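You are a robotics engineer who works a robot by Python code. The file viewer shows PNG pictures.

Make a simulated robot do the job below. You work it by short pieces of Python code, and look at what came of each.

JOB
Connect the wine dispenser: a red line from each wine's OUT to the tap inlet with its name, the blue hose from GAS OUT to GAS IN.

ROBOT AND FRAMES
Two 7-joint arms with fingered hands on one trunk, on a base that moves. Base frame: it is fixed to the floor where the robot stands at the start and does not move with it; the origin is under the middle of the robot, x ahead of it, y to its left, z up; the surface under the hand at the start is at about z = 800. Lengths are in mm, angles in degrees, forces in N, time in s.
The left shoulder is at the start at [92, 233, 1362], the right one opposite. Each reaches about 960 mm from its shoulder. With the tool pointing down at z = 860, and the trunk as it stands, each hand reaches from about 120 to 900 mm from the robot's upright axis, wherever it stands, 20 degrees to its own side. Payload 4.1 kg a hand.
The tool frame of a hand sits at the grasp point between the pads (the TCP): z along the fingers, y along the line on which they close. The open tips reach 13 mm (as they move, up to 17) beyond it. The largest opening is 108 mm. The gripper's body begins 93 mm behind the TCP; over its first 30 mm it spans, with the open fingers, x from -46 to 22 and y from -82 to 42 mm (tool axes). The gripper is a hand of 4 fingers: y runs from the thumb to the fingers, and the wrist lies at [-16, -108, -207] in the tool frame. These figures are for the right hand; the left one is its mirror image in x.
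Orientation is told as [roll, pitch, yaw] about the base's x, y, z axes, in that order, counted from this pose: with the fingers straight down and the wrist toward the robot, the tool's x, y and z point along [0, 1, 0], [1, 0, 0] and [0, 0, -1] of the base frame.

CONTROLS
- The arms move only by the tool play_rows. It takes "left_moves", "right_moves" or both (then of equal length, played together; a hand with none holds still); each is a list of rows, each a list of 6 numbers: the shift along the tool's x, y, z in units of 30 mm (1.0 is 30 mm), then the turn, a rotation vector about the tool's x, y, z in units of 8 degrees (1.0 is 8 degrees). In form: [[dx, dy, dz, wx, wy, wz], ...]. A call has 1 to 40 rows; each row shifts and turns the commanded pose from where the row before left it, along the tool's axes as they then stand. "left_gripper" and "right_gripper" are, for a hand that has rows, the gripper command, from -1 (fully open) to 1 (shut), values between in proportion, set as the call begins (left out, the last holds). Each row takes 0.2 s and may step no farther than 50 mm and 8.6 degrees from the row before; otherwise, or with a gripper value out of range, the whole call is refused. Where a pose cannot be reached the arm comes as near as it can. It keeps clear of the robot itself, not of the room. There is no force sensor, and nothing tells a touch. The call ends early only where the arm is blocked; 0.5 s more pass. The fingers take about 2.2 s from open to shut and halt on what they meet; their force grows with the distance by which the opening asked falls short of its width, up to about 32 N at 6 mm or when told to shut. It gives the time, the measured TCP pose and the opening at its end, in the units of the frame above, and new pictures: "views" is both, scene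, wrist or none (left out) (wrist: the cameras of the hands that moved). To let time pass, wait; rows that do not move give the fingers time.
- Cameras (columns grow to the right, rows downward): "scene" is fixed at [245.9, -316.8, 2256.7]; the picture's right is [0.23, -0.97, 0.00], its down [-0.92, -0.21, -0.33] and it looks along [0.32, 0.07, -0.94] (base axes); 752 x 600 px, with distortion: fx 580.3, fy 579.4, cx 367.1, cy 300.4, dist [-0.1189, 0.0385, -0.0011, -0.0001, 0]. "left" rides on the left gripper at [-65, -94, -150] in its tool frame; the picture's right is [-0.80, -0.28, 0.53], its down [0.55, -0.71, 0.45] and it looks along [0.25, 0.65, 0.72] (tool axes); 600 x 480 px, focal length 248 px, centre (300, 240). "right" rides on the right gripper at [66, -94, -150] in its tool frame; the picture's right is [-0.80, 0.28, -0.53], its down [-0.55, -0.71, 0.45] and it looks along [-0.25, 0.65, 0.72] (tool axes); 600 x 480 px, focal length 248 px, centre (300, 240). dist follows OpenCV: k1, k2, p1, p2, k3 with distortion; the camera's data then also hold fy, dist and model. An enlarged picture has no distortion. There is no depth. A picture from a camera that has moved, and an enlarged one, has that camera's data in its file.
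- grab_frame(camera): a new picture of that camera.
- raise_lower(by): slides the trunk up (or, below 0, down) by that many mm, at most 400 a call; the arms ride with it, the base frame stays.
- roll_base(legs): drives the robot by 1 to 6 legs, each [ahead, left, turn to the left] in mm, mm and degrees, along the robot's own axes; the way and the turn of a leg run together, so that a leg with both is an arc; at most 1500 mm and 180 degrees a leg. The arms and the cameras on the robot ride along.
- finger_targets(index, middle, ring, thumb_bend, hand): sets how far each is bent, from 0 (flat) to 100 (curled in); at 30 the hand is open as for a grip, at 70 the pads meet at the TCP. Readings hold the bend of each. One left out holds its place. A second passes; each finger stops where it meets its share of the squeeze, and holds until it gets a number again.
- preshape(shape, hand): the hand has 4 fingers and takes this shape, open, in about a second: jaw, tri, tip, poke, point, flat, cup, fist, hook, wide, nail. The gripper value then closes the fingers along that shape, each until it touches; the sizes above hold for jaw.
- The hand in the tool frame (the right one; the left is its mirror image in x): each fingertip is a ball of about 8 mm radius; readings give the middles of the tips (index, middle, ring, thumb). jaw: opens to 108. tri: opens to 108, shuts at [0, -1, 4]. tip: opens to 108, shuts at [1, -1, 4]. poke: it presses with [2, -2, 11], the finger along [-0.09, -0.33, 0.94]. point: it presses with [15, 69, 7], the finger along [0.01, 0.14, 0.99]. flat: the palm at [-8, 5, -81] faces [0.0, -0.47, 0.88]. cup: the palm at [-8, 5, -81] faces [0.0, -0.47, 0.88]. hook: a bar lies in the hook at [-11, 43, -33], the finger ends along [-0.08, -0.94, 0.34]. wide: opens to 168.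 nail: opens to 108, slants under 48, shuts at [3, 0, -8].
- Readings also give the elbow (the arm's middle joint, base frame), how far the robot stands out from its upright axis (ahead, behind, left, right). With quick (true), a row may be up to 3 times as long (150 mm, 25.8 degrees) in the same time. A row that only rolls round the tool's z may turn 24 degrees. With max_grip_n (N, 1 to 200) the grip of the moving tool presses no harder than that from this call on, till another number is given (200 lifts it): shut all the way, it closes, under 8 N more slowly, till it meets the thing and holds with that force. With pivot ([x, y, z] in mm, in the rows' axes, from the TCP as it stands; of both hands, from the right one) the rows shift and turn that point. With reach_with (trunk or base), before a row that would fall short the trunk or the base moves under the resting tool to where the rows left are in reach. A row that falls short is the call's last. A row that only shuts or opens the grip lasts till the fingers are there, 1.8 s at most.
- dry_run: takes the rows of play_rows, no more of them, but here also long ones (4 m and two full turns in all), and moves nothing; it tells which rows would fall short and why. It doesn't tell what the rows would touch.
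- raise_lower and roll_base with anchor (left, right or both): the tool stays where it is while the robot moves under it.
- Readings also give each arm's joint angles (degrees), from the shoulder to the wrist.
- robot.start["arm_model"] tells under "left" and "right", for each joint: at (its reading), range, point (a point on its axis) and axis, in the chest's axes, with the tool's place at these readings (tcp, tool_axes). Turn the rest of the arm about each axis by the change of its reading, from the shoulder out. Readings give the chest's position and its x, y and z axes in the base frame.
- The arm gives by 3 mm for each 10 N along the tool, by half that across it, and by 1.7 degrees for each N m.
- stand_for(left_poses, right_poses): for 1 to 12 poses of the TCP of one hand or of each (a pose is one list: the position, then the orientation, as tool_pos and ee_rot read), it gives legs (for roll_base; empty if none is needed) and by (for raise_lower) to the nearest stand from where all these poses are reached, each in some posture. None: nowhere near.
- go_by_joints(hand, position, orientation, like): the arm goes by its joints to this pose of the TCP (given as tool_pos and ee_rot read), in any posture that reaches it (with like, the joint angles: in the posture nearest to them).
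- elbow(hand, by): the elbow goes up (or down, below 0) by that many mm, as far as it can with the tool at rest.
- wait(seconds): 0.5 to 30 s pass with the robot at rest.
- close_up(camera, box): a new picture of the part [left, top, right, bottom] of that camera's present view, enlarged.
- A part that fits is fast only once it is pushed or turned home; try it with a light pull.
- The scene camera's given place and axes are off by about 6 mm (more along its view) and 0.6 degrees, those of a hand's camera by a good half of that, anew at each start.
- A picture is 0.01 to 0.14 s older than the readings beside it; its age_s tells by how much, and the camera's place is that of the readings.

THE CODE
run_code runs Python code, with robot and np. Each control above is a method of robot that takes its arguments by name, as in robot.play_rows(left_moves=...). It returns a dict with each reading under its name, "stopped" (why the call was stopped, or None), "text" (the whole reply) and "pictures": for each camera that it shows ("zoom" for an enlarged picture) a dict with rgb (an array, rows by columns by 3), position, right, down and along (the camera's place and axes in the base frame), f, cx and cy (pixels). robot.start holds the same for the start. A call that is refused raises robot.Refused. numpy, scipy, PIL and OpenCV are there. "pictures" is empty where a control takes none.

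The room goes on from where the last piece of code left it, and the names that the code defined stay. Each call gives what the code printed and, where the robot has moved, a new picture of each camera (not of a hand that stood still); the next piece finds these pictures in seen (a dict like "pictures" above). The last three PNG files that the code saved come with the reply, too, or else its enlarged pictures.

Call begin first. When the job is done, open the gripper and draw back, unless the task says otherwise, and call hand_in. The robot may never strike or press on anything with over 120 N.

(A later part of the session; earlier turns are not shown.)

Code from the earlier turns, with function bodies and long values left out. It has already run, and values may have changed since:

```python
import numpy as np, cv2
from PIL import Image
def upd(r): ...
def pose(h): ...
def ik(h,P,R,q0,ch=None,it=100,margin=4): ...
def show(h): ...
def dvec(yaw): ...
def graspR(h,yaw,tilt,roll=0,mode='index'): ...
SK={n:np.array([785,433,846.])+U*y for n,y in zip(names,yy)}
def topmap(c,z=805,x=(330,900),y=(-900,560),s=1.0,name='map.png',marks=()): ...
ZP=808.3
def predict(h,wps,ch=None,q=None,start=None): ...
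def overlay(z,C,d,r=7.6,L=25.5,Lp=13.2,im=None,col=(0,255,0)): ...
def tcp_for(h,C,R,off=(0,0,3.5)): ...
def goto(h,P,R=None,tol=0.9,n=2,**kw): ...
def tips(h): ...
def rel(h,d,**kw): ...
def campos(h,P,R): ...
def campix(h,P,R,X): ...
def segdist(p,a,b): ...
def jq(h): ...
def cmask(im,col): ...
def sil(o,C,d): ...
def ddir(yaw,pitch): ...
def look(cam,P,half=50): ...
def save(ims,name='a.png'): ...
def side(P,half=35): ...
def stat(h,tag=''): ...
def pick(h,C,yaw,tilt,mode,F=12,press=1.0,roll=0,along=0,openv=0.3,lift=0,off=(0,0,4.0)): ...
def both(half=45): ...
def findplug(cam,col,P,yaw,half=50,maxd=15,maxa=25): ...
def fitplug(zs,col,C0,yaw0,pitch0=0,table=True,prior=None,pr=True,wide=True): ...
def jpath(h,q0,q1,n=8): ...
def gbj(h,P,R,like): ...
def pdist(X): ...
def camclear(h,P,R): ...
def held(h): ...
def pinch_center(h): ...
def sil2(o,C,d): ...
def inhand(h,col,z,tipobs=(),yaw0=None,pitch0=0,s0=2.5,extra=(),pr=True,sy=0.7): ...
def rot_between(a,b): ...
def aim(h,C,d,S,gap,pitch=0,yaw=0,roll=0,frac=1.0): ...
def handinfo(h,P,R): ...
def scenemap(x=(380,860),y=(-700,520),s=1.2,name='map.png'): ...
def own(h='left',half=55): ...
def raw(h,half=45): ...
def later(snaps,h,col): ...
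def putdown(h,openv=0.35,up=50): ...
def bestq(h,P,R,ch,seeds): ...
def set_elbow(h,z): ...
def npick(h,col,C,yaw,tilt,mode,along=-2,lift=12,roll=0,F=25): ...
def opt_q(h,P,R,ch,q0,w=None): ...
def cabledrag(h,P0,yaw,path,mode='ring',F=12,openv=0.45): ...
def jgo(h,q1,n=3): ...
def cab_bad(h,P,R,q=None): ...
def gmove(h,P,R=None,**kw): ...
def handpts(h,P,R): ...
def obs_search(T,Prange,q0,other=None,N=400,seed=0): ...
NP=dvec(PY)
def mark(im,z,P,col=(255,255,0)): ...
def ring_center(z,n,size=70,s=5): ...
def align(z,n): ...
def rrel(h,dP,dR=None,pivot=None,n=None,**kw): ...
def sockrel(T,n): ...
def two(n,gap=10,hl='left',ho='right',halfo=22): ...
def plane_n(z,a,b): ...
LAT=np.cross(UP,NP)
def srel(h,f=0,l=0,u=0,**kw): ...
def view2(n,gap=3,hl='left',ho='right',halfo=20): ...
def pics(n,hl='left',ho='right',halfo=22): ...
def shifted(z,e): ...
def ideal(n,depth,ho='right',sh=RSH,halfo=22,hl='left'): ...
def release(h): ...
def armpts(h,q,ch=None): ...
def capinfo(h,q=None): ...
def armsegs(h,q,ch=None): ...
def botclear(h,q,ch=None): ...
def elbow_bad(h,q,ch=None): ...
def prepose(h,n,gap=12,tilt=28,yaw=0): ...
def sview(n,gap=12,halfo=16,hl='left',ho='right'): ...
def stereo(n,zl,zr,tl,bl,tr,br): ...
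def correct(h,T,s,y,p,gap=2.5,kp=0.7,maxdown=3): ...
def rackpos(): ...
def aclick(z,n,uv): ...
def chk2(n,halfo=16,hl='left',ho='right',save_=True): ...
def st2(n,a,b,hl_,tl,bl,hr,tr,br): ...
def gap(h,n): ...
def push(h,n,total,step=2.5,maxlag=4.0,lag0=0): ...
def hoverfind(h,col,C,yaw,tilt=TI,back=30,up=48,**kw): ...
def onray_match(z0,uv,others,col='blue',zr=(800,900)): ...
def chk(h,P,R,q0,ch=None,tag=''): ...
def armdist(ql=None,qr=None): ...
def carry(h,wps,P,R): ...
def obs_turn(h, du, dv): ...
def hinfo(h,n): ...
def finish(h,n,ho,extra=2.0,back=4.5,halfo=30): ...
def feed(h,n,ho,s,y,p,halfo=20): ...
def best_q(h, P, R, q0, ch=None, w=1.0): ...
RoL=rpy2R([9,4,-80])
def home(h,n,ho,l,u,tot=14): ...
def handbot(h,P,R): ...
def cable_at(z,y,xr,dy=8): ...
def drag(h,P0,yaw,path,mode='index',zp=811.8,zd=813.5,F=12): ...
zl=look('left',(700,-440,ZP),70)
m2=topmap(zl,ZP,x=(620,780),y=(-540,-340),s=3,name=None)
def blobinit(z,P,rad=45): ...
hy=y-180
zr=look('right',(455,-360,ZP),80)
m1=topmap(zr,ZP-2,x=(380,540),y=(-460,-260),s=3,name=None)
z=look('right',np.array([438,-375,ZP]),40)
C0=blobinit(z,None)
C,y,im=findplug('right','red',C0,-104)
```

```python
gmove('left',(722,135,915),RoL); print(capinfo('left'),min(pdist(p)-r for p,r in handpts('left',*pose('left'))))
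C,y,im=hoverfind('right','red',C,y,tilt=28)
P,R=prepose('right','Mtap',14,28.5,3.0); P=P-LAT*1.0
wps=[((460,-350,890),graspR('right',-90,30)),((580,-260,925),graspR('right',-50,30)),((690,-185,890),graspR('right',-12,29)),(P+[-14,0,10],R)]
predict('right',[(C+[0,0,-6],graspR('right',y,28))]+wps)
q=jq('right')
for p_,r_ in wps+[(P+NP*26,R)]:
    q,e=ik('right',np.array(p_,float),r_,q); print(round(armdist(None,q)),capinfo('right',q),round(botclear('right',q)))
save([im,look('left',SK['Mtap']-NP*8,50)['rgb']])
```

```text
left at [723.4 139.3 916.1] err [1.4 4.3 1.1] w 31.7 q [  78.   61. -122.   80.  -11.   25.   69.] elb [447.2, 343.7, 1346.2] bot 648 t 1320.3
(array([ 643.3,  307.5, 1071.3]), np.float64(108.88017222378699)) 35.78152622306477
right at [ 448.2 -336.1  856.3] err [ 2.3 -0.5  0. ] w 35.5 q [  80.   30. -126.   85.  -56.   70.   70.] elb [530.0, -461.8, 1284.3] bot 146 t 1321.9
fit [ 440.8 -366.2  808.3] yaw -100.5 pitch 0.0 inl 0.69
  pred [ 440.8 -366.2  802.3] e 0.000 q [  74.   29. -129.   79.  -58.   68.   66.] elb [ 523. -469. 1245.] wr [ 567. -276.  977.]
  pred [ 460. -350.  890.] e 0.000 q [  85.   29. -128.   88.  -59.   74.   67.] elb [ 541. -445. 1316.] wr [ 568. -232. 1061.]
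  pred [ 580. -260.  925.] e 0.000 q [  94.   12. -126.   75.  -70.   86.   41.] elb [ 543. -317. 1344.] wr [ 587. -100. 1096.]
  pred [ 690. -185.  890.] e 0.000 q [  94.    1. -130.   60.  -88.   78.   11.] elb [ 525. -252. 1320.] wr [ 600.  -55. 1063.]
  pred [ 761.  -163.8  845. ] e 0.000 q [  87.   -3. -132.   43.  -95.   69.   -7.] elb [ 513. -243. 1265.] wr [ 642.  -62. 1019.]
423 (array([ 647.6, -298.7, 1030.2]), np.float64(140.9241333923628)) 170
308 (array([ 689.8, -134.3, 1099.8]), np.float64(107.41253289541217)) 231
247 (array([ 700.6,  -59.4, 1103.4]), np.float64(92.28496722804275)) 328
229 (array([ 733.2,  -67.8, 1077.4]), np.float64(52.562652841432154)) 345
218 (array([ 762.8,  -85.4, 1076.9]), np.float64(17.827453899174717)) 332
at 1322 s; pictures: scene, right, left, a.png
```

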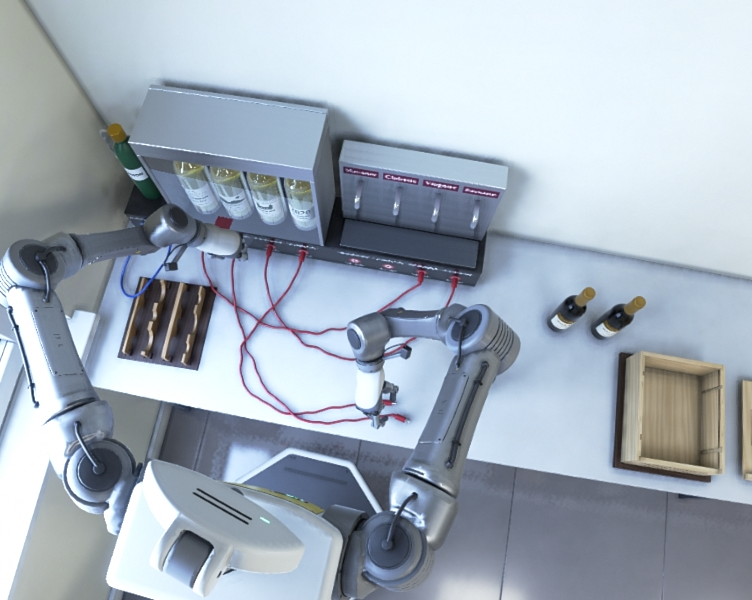

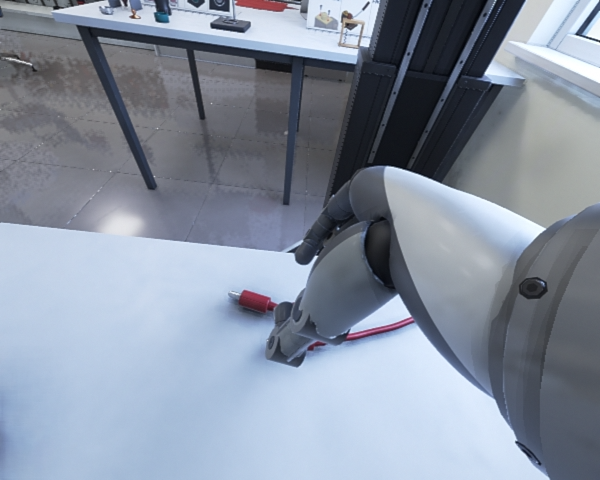

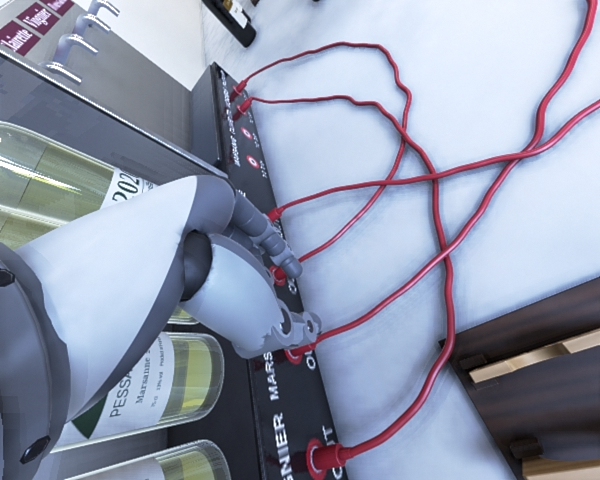

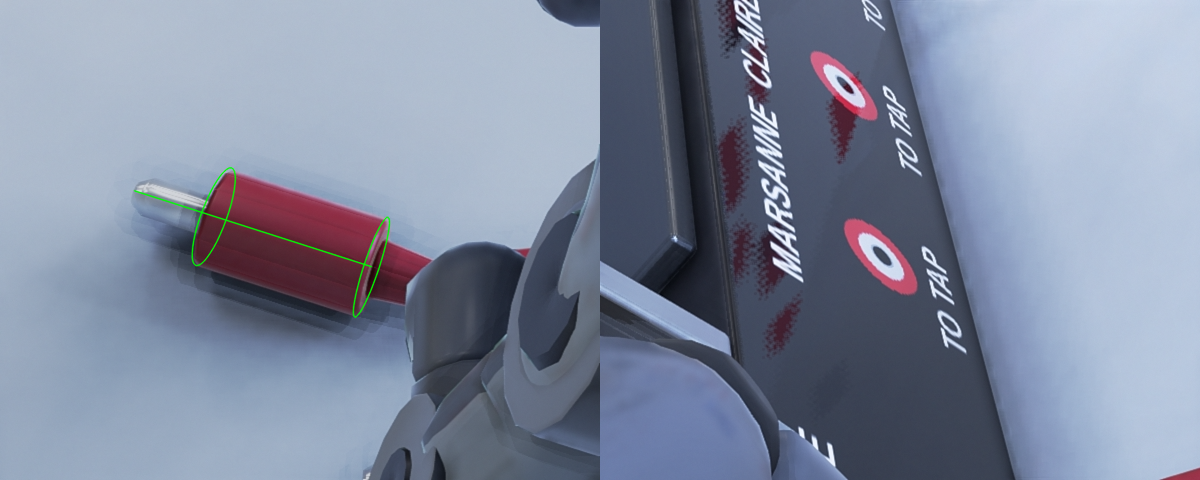

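```python
npick('right','red',C,y,28,'index',along=-3.5)
snaps=[raw('right')]
carry('right',wps,P,R)
a,b=chk2('Mtap',halfo=19,hl='right',ho='left')
A=[];_=later(snaps,'right','red'); hinfo('right','Mtap'); print(armdist(),capinfo('right'))
```

```text
right at [ 440.8 -364.1  834.9] err [-0.1  1.7 -1.1] w 35.5 q [  77.   32. -128.   85.  -58.   68.   68.] elb [528.8, -480.7, 1272.5] bot 115 t 1322.8
right at [ 439.3 -366.   806.8] err [-1.6 -0.2 -0.2] ang 0.4 w 35.5 q [  73.   31. -125.   81.  -61.   69.   68.] elb [517.2, -486.3, 1243.4] t 1324.7
closed t 1327.9 pos [ 439.7 -366.5  799.8] w 12.9 idx [ 3.3 12.5 -7.6] mid [ -8.8  -4.8 -59.6] thb [  0.7 -15.   -9.2] bend [72.0, 99.0, 100.0, 30.0]
held 27.2
right at [ 460.3 -350.   893.4] err [0.3 0.  3.4] w 10.0 q [  83.   31. -124.   89.  -63.   77.   70.] elb [539.4, -461.9, 1309.1] bot 172 t 1331.0
held 24.4
right at [ 580.9 -260.6  926. ] err [ 0.9 -0.6  1. ] w 10.1 q [  92.   14. -122.   76.  -74.   89.   43.] elb [545.1, -333.2, 1338.0] bot 231 t 1333.3
held 24.6
right at [ 690.1 -184.8  888.4] err [ 0.1  0.2 -1.6] w 9.8 q [  90.    4. -121.   61.  -97.   84.   12.] elb [528.4, -275.5, 1306.9] bot 327 t 1335.7
held 23.1
right at [ 759.7 -165.2  843.8] err [-1.3 -1.4 -1.2] w 9.0 q [  82.   -0. -121.   44. -108.   75.   -7.] elb [513.6, -266.3, 1256.2] bot 326 t 1337.1
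held 23.8
right at [ 775.9 -163.   835.2] err [0.9 0.8 0.2] ang 0.3 w 9.7 q [  79.   -1. -115.   38. -113.   75.  -12.] elb [506.3, -265.8, 1233.2] t 1339.6
held 27.2 t 1329.9 inhand cost 2.3 yaw -101.0 pitch -4.1 C_tool [ 4.  -1.  -7.1] reltilt 31.7 relyaw 0.4 pinch s -2.2 tip [ 436.3 -391.   817.1]
held 24.4 t 1331.0 inhand cost 3.3 yaw -88.0 pitch -2.2 C_tool [ 3.1 -1.8 -5.8] reltilt 32.1 relyaw -1.6 pinch s -3.2 tip [ 463.  -375.8  899. ]
held 24.6 t 1333.3 inhand cost 2.2 yaw -50.8 pitch -3.3 C_tool [ 2.3 -1.6 -8.4] reltilt 33.2 relyaw 0.7 pinch s -0.4 tip [ 597.1 -278.   933. ]
held 23.1 t 1335.7 inhand cost 5.8 yaw -15.1 pitch 0.7 C_tool [ 2.6 -1.  -6.1] reltilt 28.5 relyaw 3.1 pinch s -1.6 tip [ 714.8 -190.4  895.3]
held 23.8 t 1337.1 inhand cost 3.5 yaw 5.0 pitch -0.9 C_tool [ 1.3 -1.7 -4.1] reltilt 29.6 relyaw -2.1 pinch s -1.2 tip [ 784.7 -161.2  847.6]
gap 38.7 cam 54.0 tilt 28.8 yaw 0.5 cap 44 held 23.8
226.7099910073641 (array([ 739.9,  -73.1, 1074. ]), np.float64(43.794117848299805))
at 1340 s; pictures: scene, right, a.png
```

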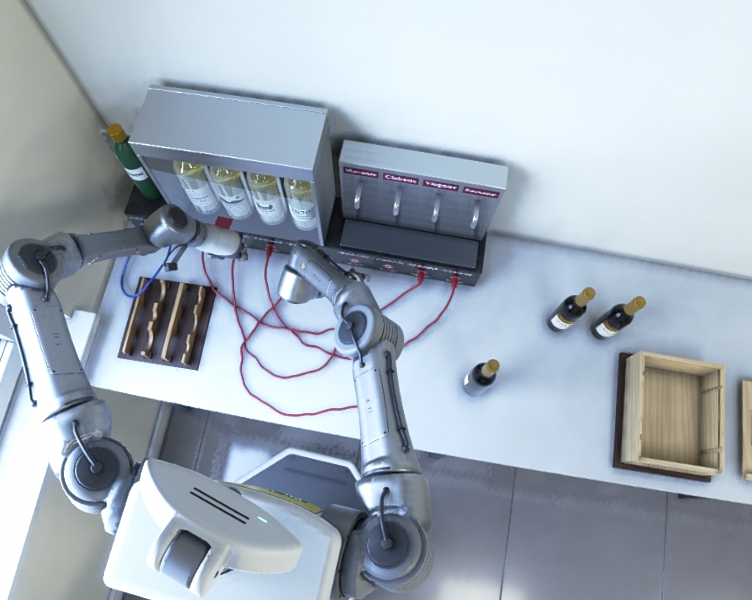

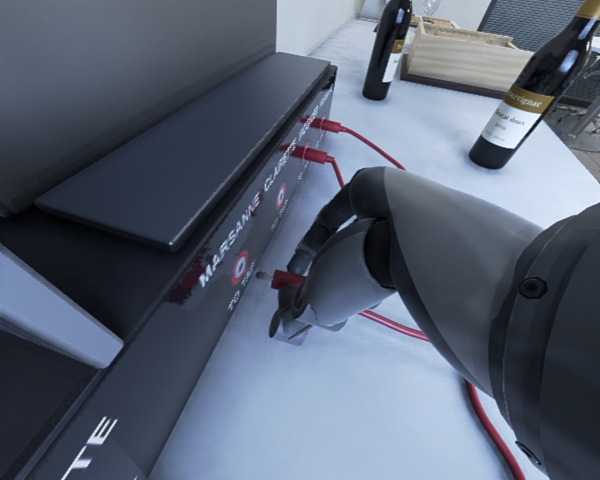

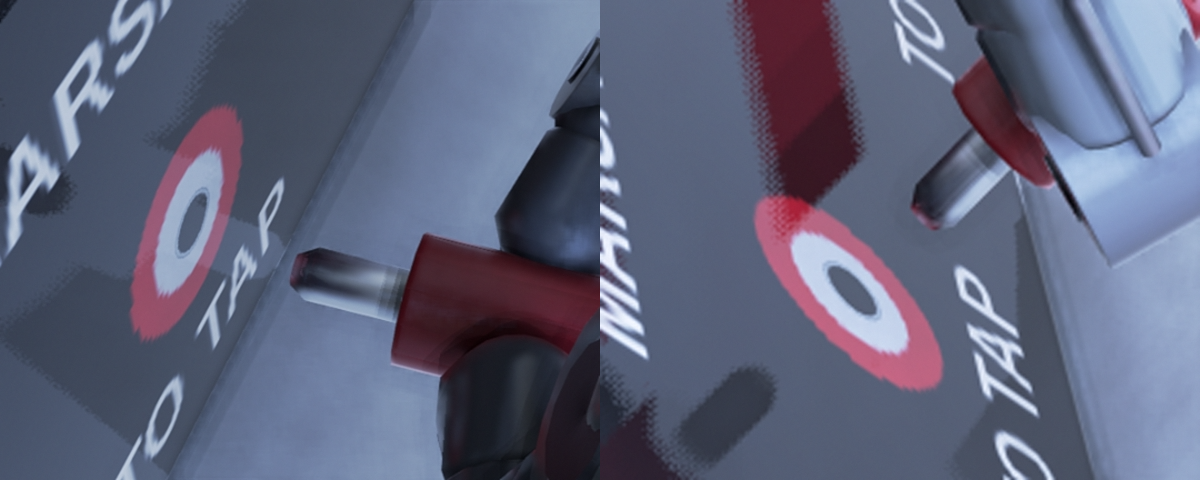

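```python
T,s,y,p=st2('Mtap',a,b,(193,222),(292,272),(600,340),(251,290),(321,216),(540,10))
correct('right',T,s,1.5,0.5,gap=2.5)
a,b=chk2('Mtap',halfo=19,hl='right',ho='left'); hinfo('right','Mtap')
```

```text
tip gap,left,up [13.9  3.7  2.4] [0.2, 0.2] yaw 10.5 pitch 8.1
gap 28.4 cam 41.2 tilt 28.5 yaw -0.5 cap 32 held 23.8
at 1340 s; pictures: scene, right, a.png
```

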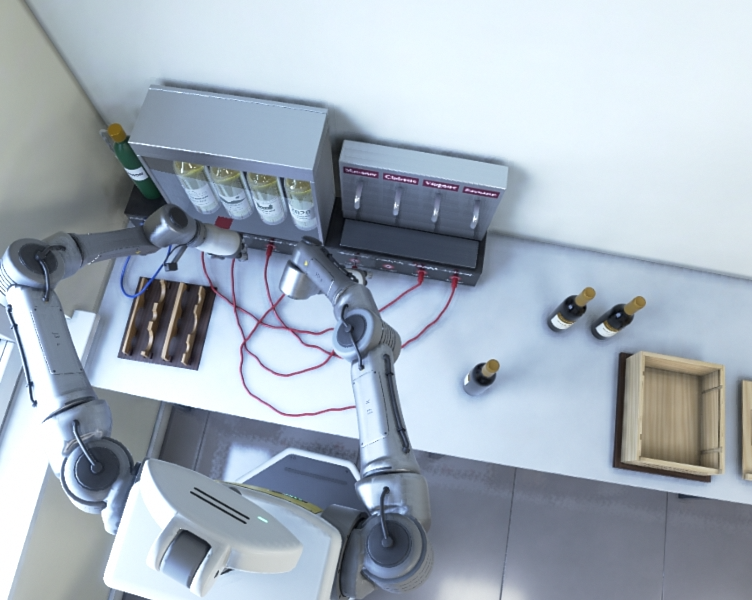

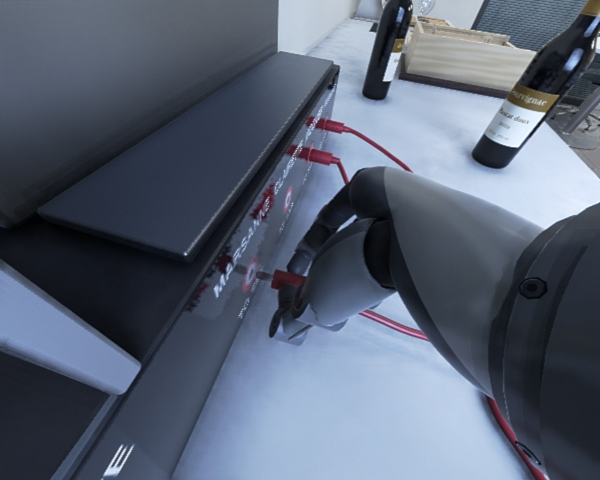

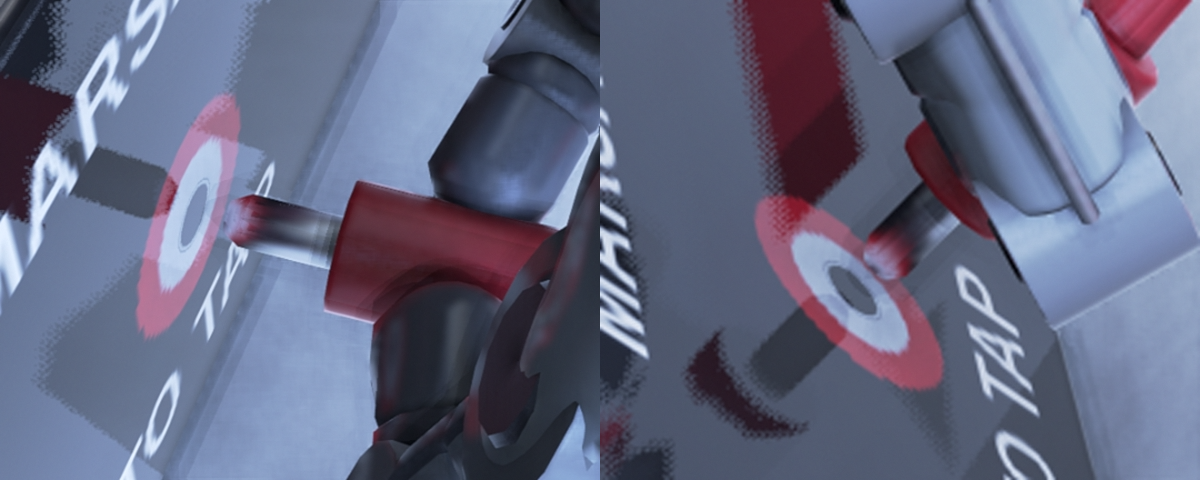

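```python
T,s,y,p=st2('Mtap',a,b,(195,215),(225,217),(600,303),(251,290),(276,265),(562,0))
feed('right','Mtap','left',s,y,p)
```

```text
tip gap,left,up [ 3.2 -1.6 -1. ] [0.4, 0.4] yaw 8.5 pitch 7.4
gap 20.7 cam 33.8 tilt 28.6 yaw -0.5 cap 26 held 23.8
at 1342 s; pictures: scene, right, a.png
```

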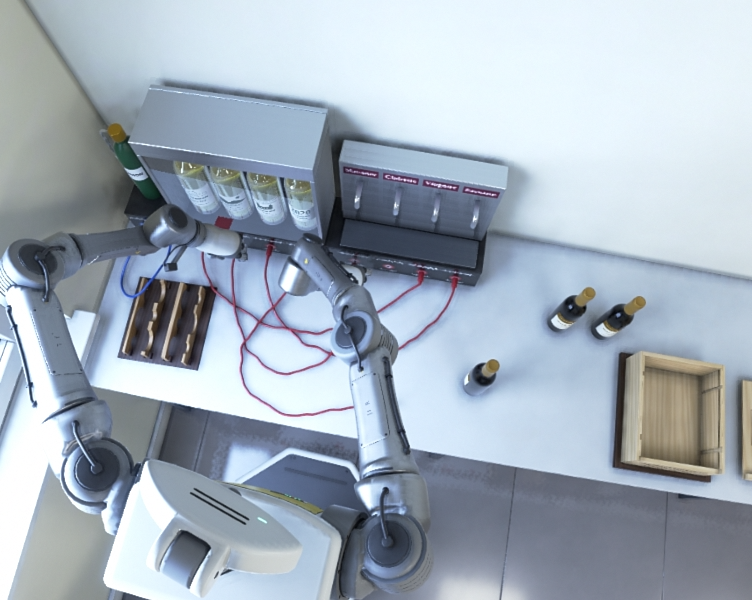

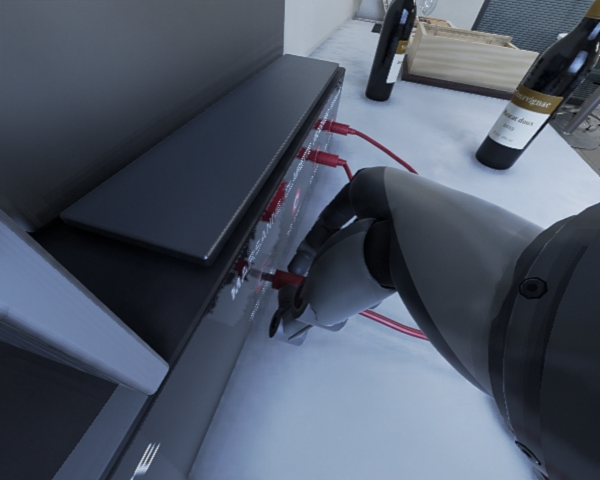

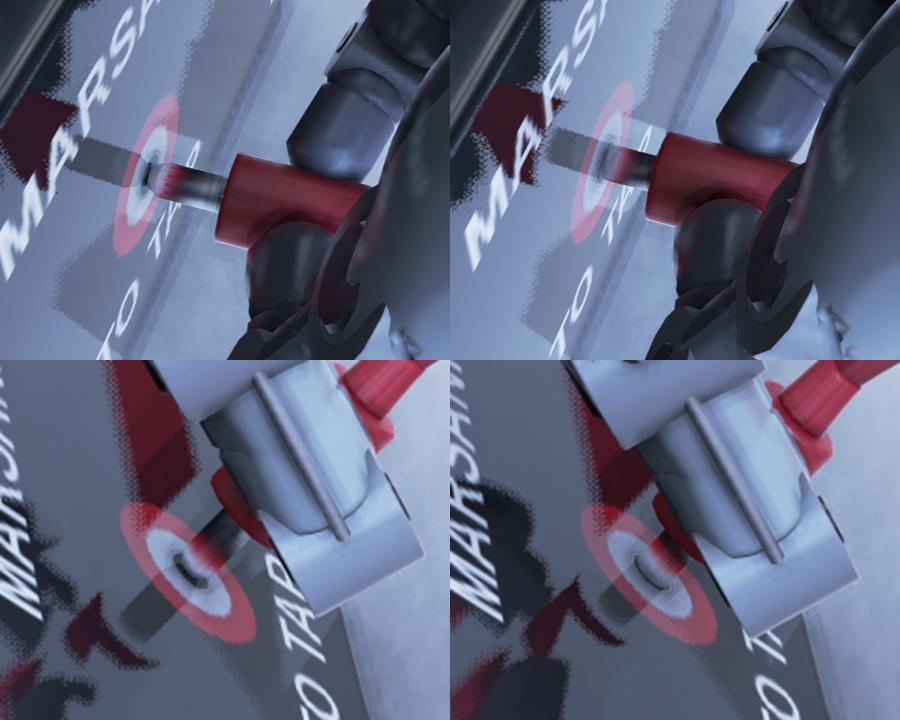

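```python
home('right','Mtap','left',2.3,2.6,tot=13)
```

```text
gap 19.0 cam 32.5 tilt 28.7 yaw -0.4 cap 25 held 24.4
push (gap,lag) [(17.6, 1.2), (16.0, 2.1), (13.9, 2.4), (12.7, 3.7), (8.8, 2.3), (8.7, 2.7)] held 23.0
gap 8.7 cam 20.6 tilt 28.3 yaw -0.7 cap 17 held 23.0
at 1347 s; pictures: scene, right, a.png
```

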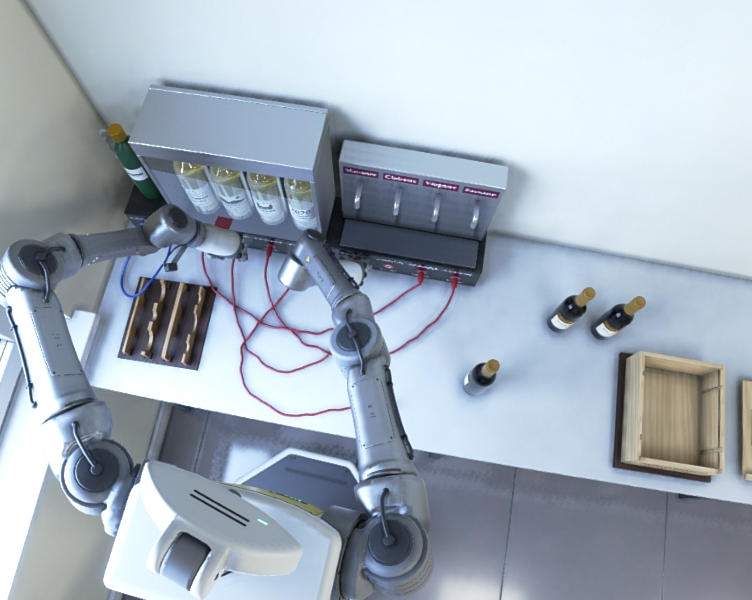

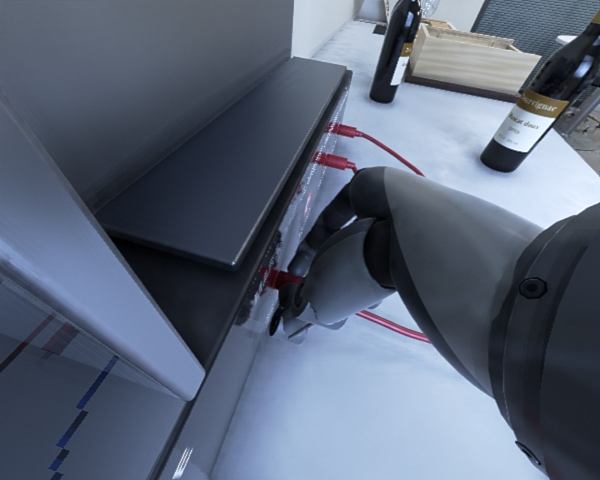

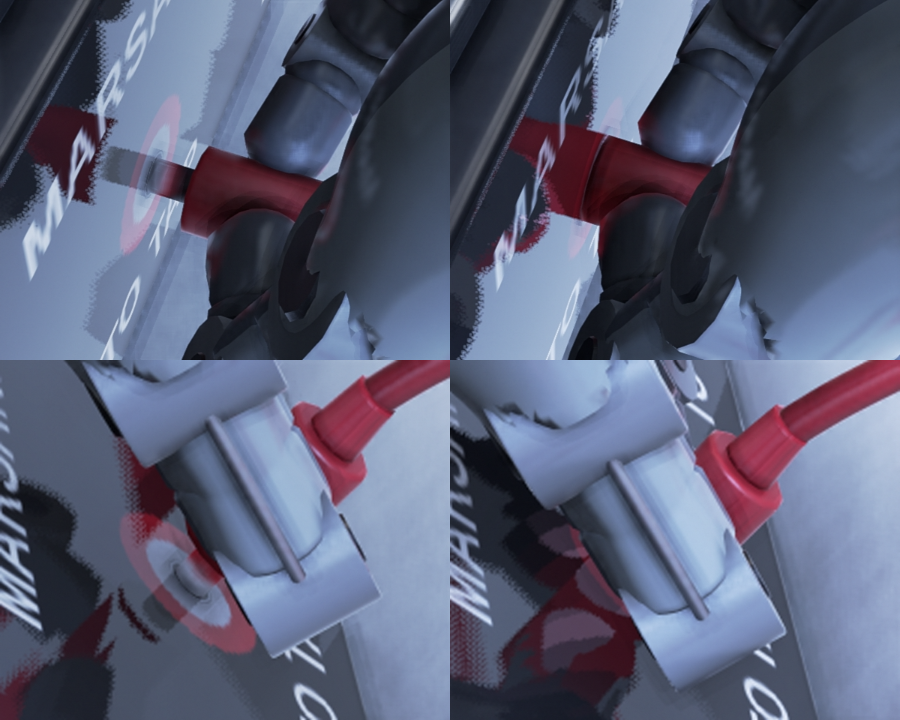

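```python
finish('right','Mtap','left',extra=1.2,back=4.0)
gmove('right',(660,-190,930),graspR('right',-25,28))
gmove('right',(520,-270,910),graspR('right',-75,28))
gmove('right',(470,-290,862),graspR('right',-86,28))
z=look('right',np.array([472,-323,ZP]),60); C0=blobinit(z,None); print(C0)
C,y,im=findplug('right','red',C0,-86); Image.fromarray(im).save('b.png')
```

```text
gap 8.5 cam 20.4 tilt 28.3 yaw -0.7 cap 18 held 23.0
8.61889308165795
right at [ 661.2 -189.7  930.1] err [1.2 0.3 0.1] w 35.5 q [  78.   11.  -92.   65. -114.  109.   16.] elb [530.9, -338.6, 1257.1] bot 272 t 1356.6
right at [ 519.2 -269.5  909.8] err [-0.8  0.5 -0.2] w 35.5 q [  77.   22. -105.   76.  -76.   97.   62.] elb [530.5, -410.3, 1263.8] bot 218 t 1359.5
right at [ 471.1 -289.3  863.5] err [1.1 0.7 1.5] w 35.5 q [  70.   25. -106.   78.  -76.   90.   71.] elb [521.6, -443.8, 1223.8] bot 155 t 1361.4
[ 465.4 -323.5  808.3]
fit [ 465.6 -323.9  808.3] yaw -81.6 pitch 0.0 inl 0.71
at 1361 s; pictures: scene, right, a.png, b.png
```

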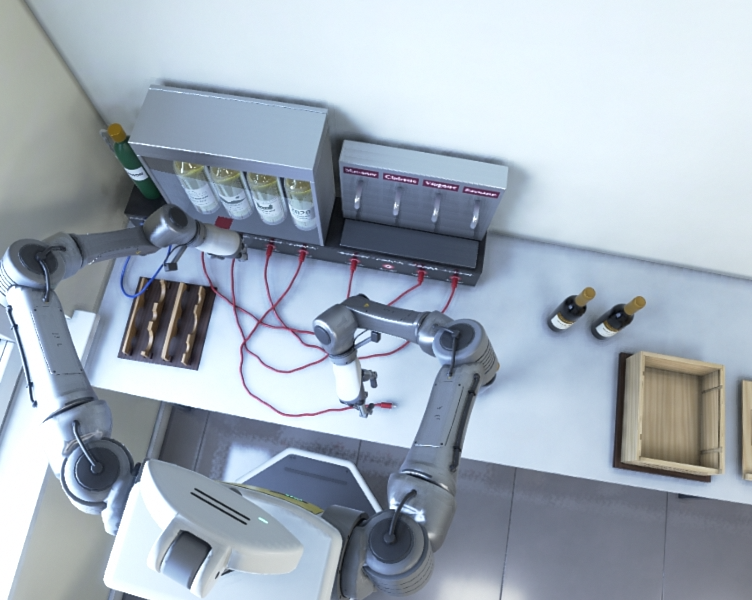

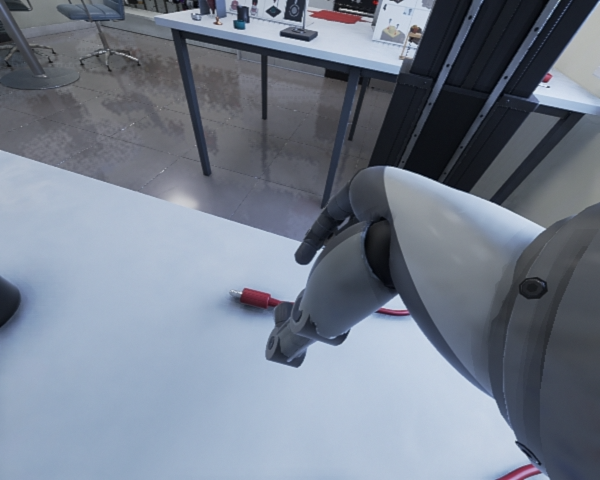

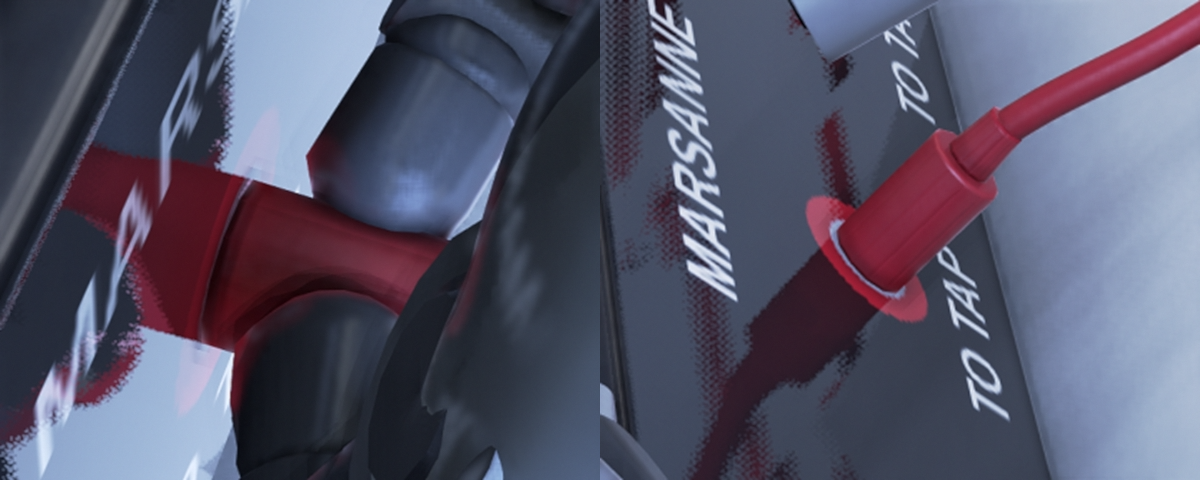

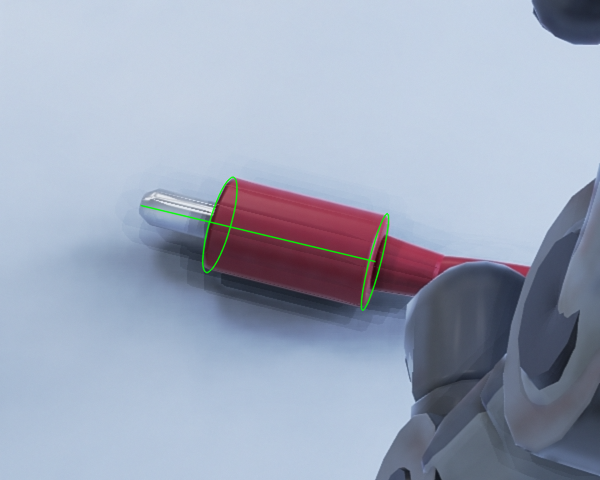

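```python
set_elbow('right',1290)
gmove('left',(727,50,915),RoL); print(min(pdist(p)-r for p,r in handpts('left',*pose('left'))))
C,y,im=findplug('right','red',C,y)
npick('right','red',C,y,28,'index',along=-4)
snaps=[raw('right')]
P,R=prepose('right','Ctap',14,26.5,0.0); P=P-LAT*1.0
wps=[((490,-325,875),graspR('right',-72,30)),((600,-300,900),graspR('right',-40,29)),((700,-262,880),graspR('right',-10,28)),(P+[-14,0,10],R)]
carry('right',wps,P,R)
a,b=chk2('Ctap',halfo=19,hl='right',ho='left')
A=[];_=later(snaps[-2:],'right','red'); hinfo('right','Ctap'); print(armdist(),capinfo('right'))
```

```text
elbow [542.8, -390.1, 1293.9] [  84.   19. -128.   80.  -57.   74.   64.]
left at [727.8  48.1 916.8] err [ 0.8 -1.9  1.8] w 31.7 q [  82.   52. -124.   82.  -11.   18.   76.] elb [487.8, 293.8, 1349.6] bot 560 t 1364.1
34.56004493775451
fit [ 465.2 -324.   808.3] yaw -81.8 pitch 0.0 inl 0.73
right at [ 464.3 -324.2  837.7] err [-0.7 -1.1  1.7] w 35.5 q [  80.   21. -128.   81.  -64.   74.   63.] elb [537.4, -411.7, 1274.5] bot 190 t 1364.9
right at [ 464.8 -324.   808.1] err [-0.2 -0.9  1.1] ang 0.1 w 35.5 q [  76.   19. -128.   76.  -65.   73.   61.] elb [530.1, -402.1, 1248.1] t 1367.0
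closed t 1370.2 pos [ 464.2 -322.9  800.8] w 12.6 idx [ 2.9 11.5 -7.4] mid [ -8.5  -3.7 -61.4] thb [  0.7 -14.7 -10. ] bend [73.0, 100.0, 100.0, 30.0]
held 25.5
right at [ 490.2 -324.5  875.7] err [0.2 0.5 0.7] w 10.3 q [  85.   20. -128.   83.  -67.   78.   60.] elb [542.0, -387.8, 1306.2] bot 181 t 1373.5
held 24.9
right at [ 599.5 -300.8  900.9] err [-0.5 -0.8  0.9] w 9.9 q [  91.   15. -128.   77.  -81.   82.   35.] elb [544.6, -342.9, 1340.0] bot 194 t 1375.7
held 24.7
right at [ 700.3 -259.9  879.2] err [ 0.3  2.1 -0.8] w 9.8 q [  89.   12. -124.   69. -101.   79.   12.] elb [542.0, -335.3, 1319.8] bot 262 t 1377.2
held 23.6
right at [ 765.1 -253.3  846.1] err [0.2 0.3 1.1] w 8.9 q [  83.   12. -119.   56. -110.   74.   -5.] elb [535.0, -341.0, 1270.7] bot 276 t 1378.3
held 23.8
right at [ 778.8 -254.   835. ] err [-0.1 -0.4  0. ] ang 0.3 w 8.8 q [  81.   10. -119.   50. -110.   73.   -9.] elb [531.9, -334.7, 1256.1] t 1379.0
held 23.6 t 1377.2 inhand cost 3.9 yaw -8.7 pitch -3.0 C_tool [ 5.1 -1.3 -6.9] reltilt 30.8 relyaw -1.3 pinch s -3.0 tip [ 727.4 -262.7  886.4]
held 23.8 t 1378.3 inhand cost 4.2 yaw 0.0 pitch -3.2 C_tool [ 4.  -1.8 -6.7] reltilt 30.1 relyaw 0.0 pinch s -2.8 tip [ 791.6 -251.6  852.4]
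gap 39.7 cam 42.7 tilt 26.2 yaw -2.5 cap 32 held 23.5
221.1600645059751 (array([ 757.6, -158.4, 1071.5]), np.float64(32.192137758040246))
at 1379 s; pictures: scene, right, left, a.png
```

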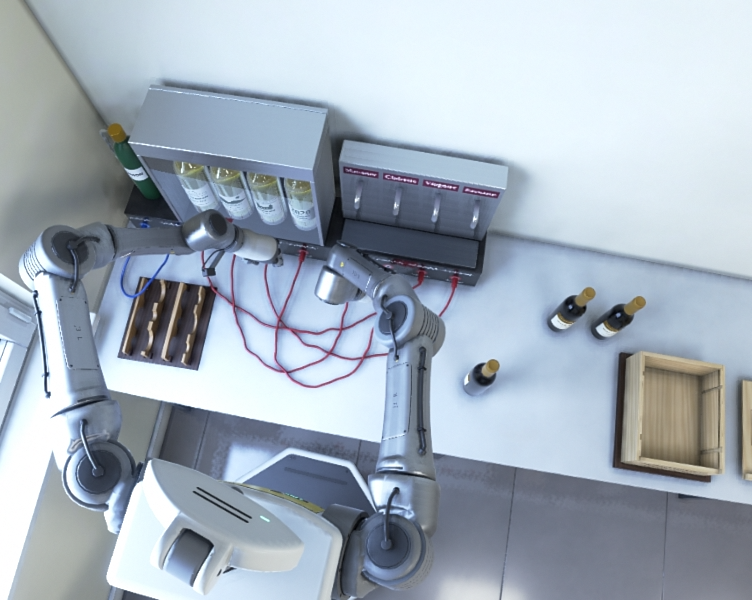

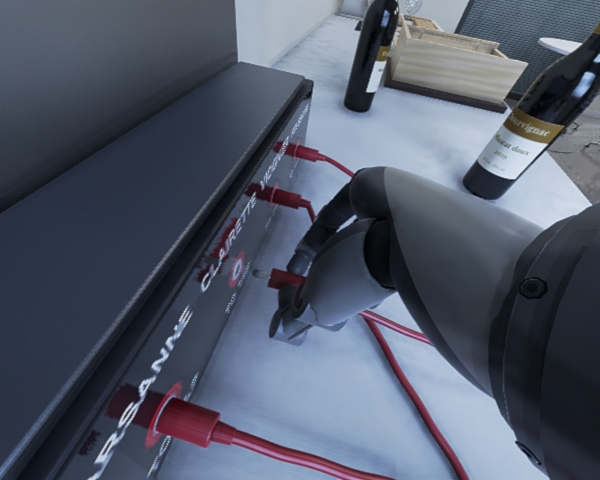

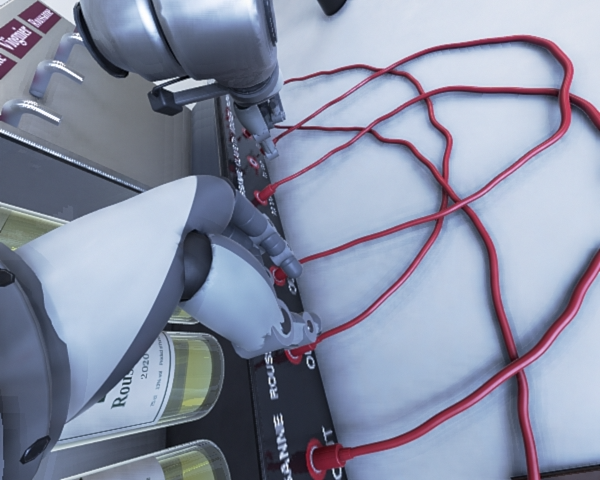

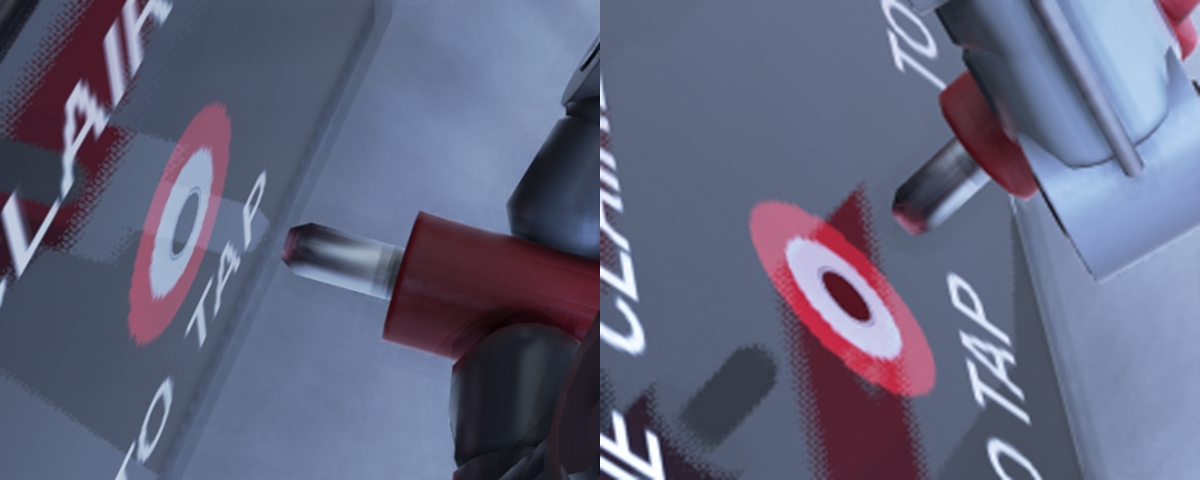

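```python
T,s,y,p=st2('Ctap',a,b,(185,223),(284,247),(600,324),(245,297),(304,222),(535,10))
correct('right',T,s,y*0.3,np.clip(p,-3,1),gap=2.5)
a,b=chk2('Ctap',halfo=19,hl='right',ho='left'); hinfo('right','Ctap')
```

```text
tip gap,left,up [11.8  0.5  1.7] [0.2, 0.2] yaw 5.5 pitch 5.4
gap 31.1 cam 30.9 tilt 25.7 yaw -3.7 cap 20 held 24.8
at 1380 s; pictures: scene, right, a.png
```

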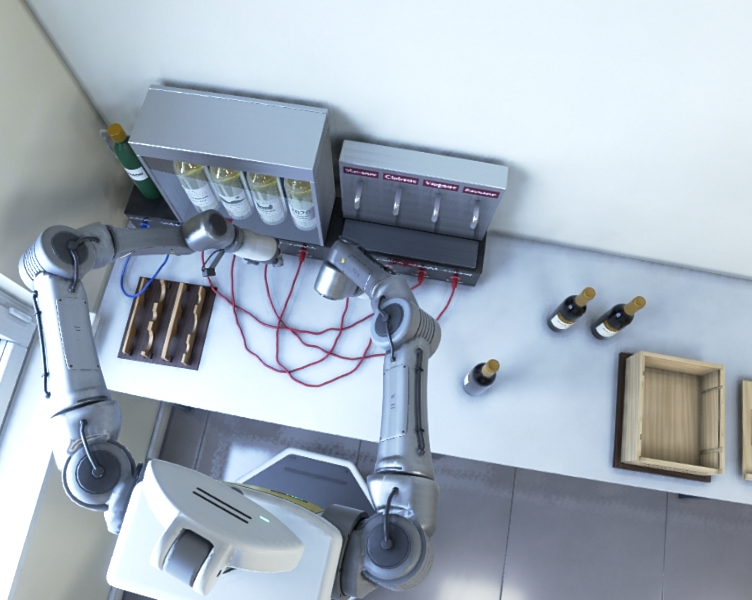

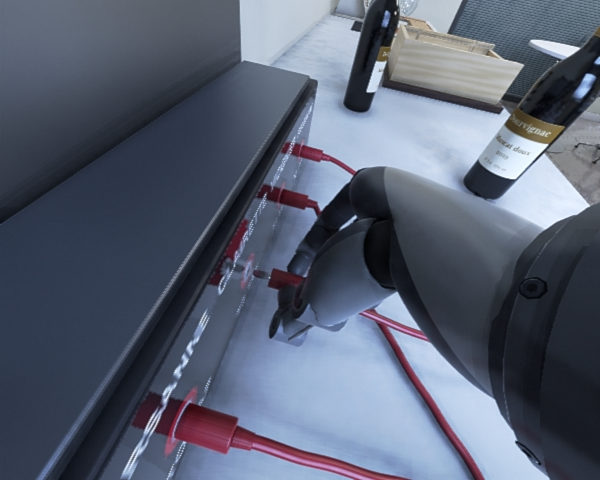

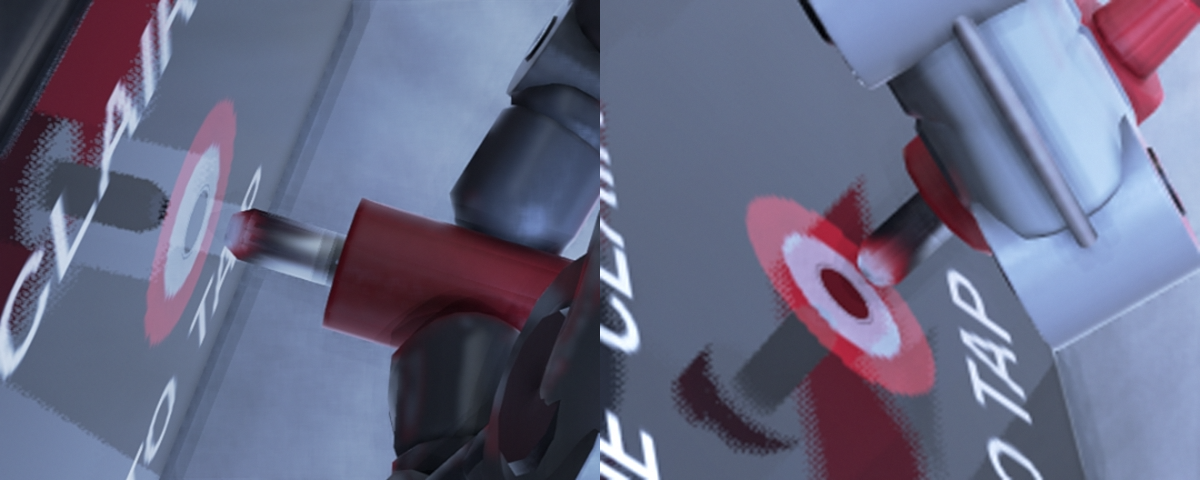

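```python
T,s,y,p=st2('Ctap',a,b,(197,221),(228,233),(600,324),(244,294),(271,271),(570,0))
feed('right','Ctap','left',s,y,p)
```

```text
tip gap,left,up [ 3.9 -0.  -0.4] [0.3, 0.3] yaw 4.9 pitch 5.4
gap 22.6 cam 22.4 tilt 25.6 yaw -3.5 cap 10 held 24.4
at 1381 s; pictures: scene, right, a.png
```

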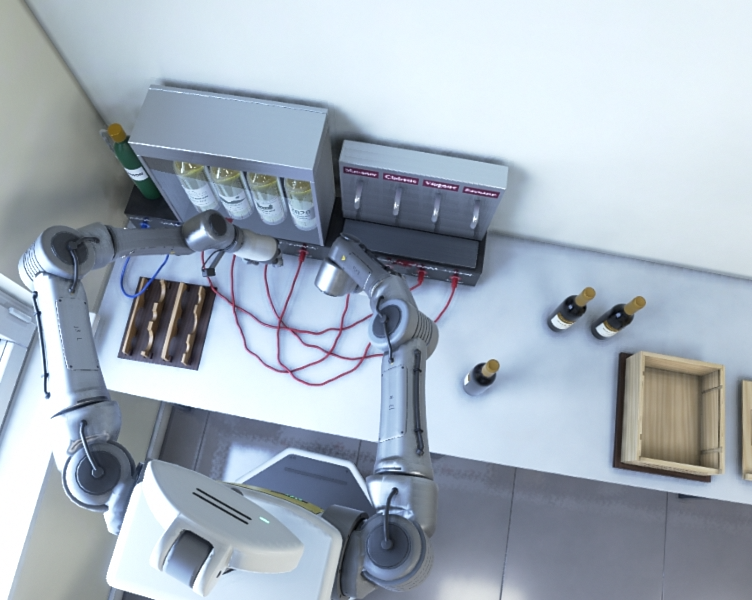

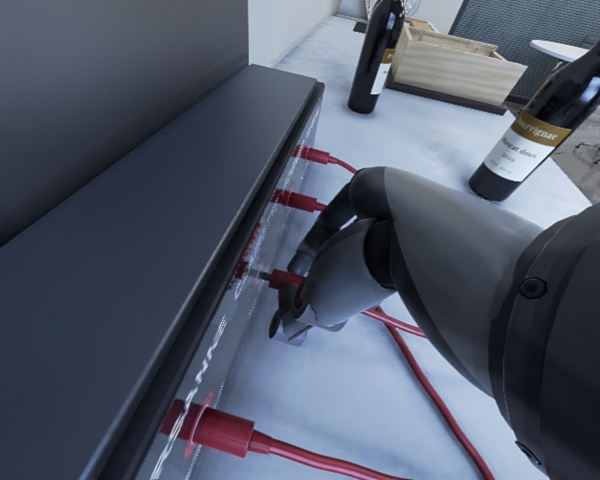

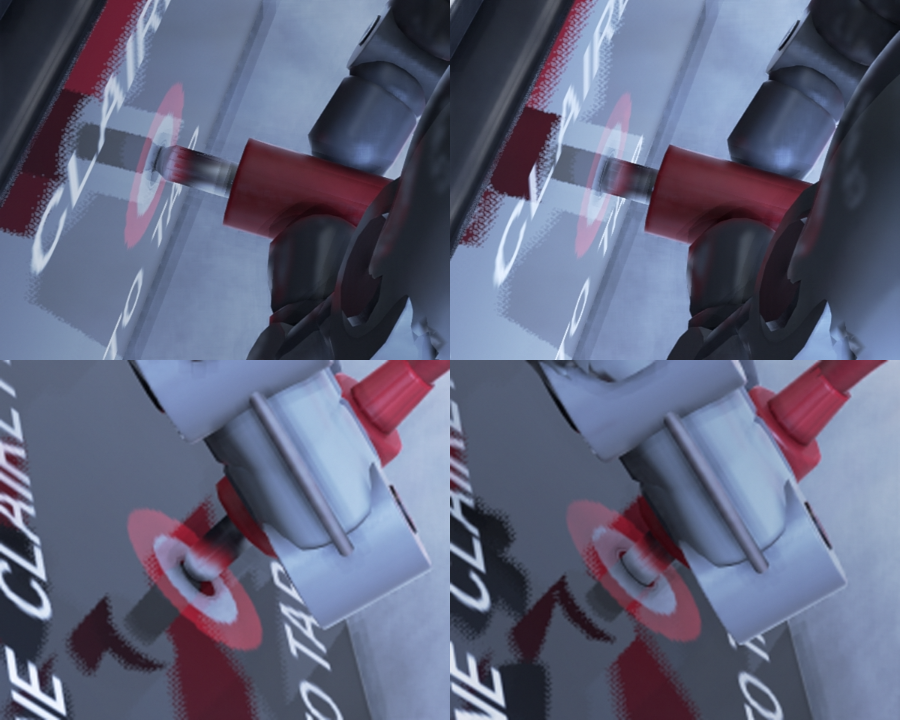

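```python
home('right','Ctap','left',1.4,2.0,tot=13)
```

```text
gap 21.5 cam 21.0 tilt 25.6 yaw -3.7 cap 9 held 24.0
push (gap,lag) [(20.3, 1.3), (18.7, 2.2), (18.0, 4.1), (14.6, 3.1), (13.2, 4.3), (13.0, 4.6)] held 23.9
gap 13.0 cam 12.7 tilt 25.6 yaw -3.6 cap 2 held 23.9
at 1386 s; pictures: scene, right, a.png
```

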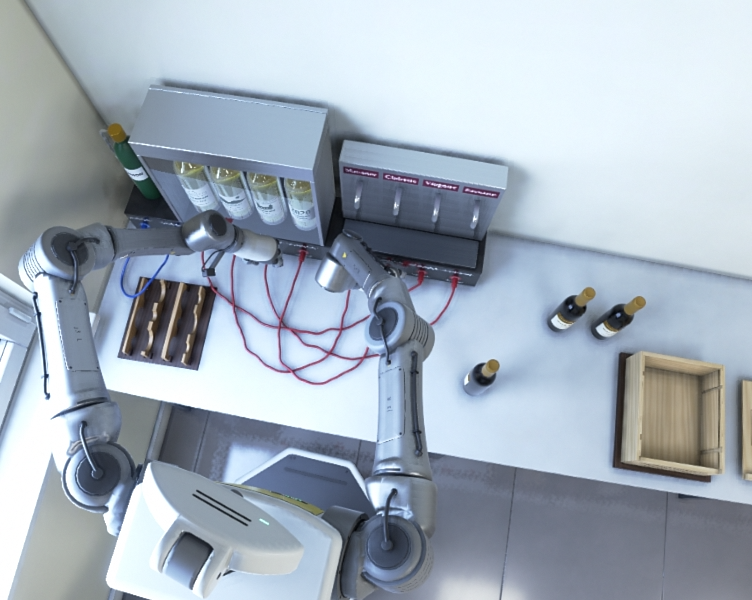

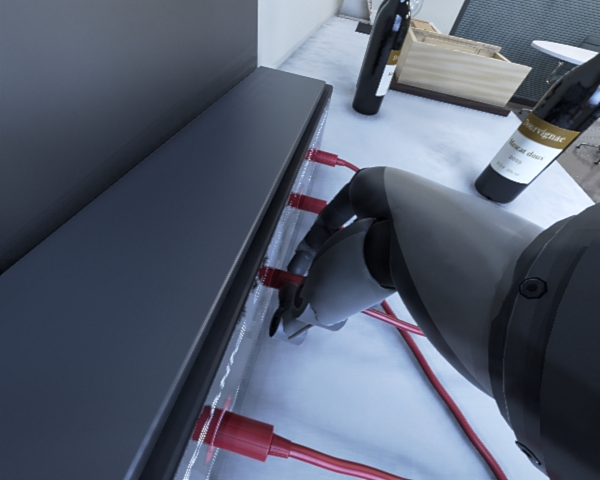

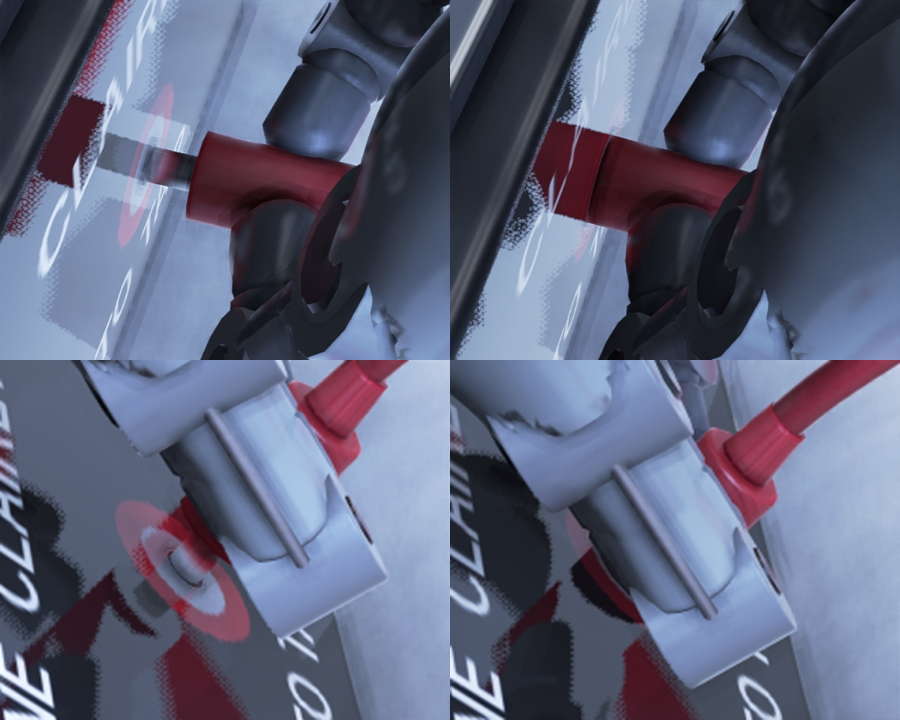

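```python
srel('right',1.0); g0=gap('right','Ctap'); A=[look('right',SK['Ctap']-NP*5,35)['rgb']]
srel('right',-5.6); g1=gap('right','Ctap')
srel('right',-2.0); g2=gap('right','Ctap'); A.append(look('right',SK['Ctap']-NP*5,35)['rgb'])
print(g0,g1,g2,held('right')); save(A)
```

```text
13.378715289390666 14.547326699757276 14.959923925954683 24.1
at 1388 s; pictures: scene, a.png
```

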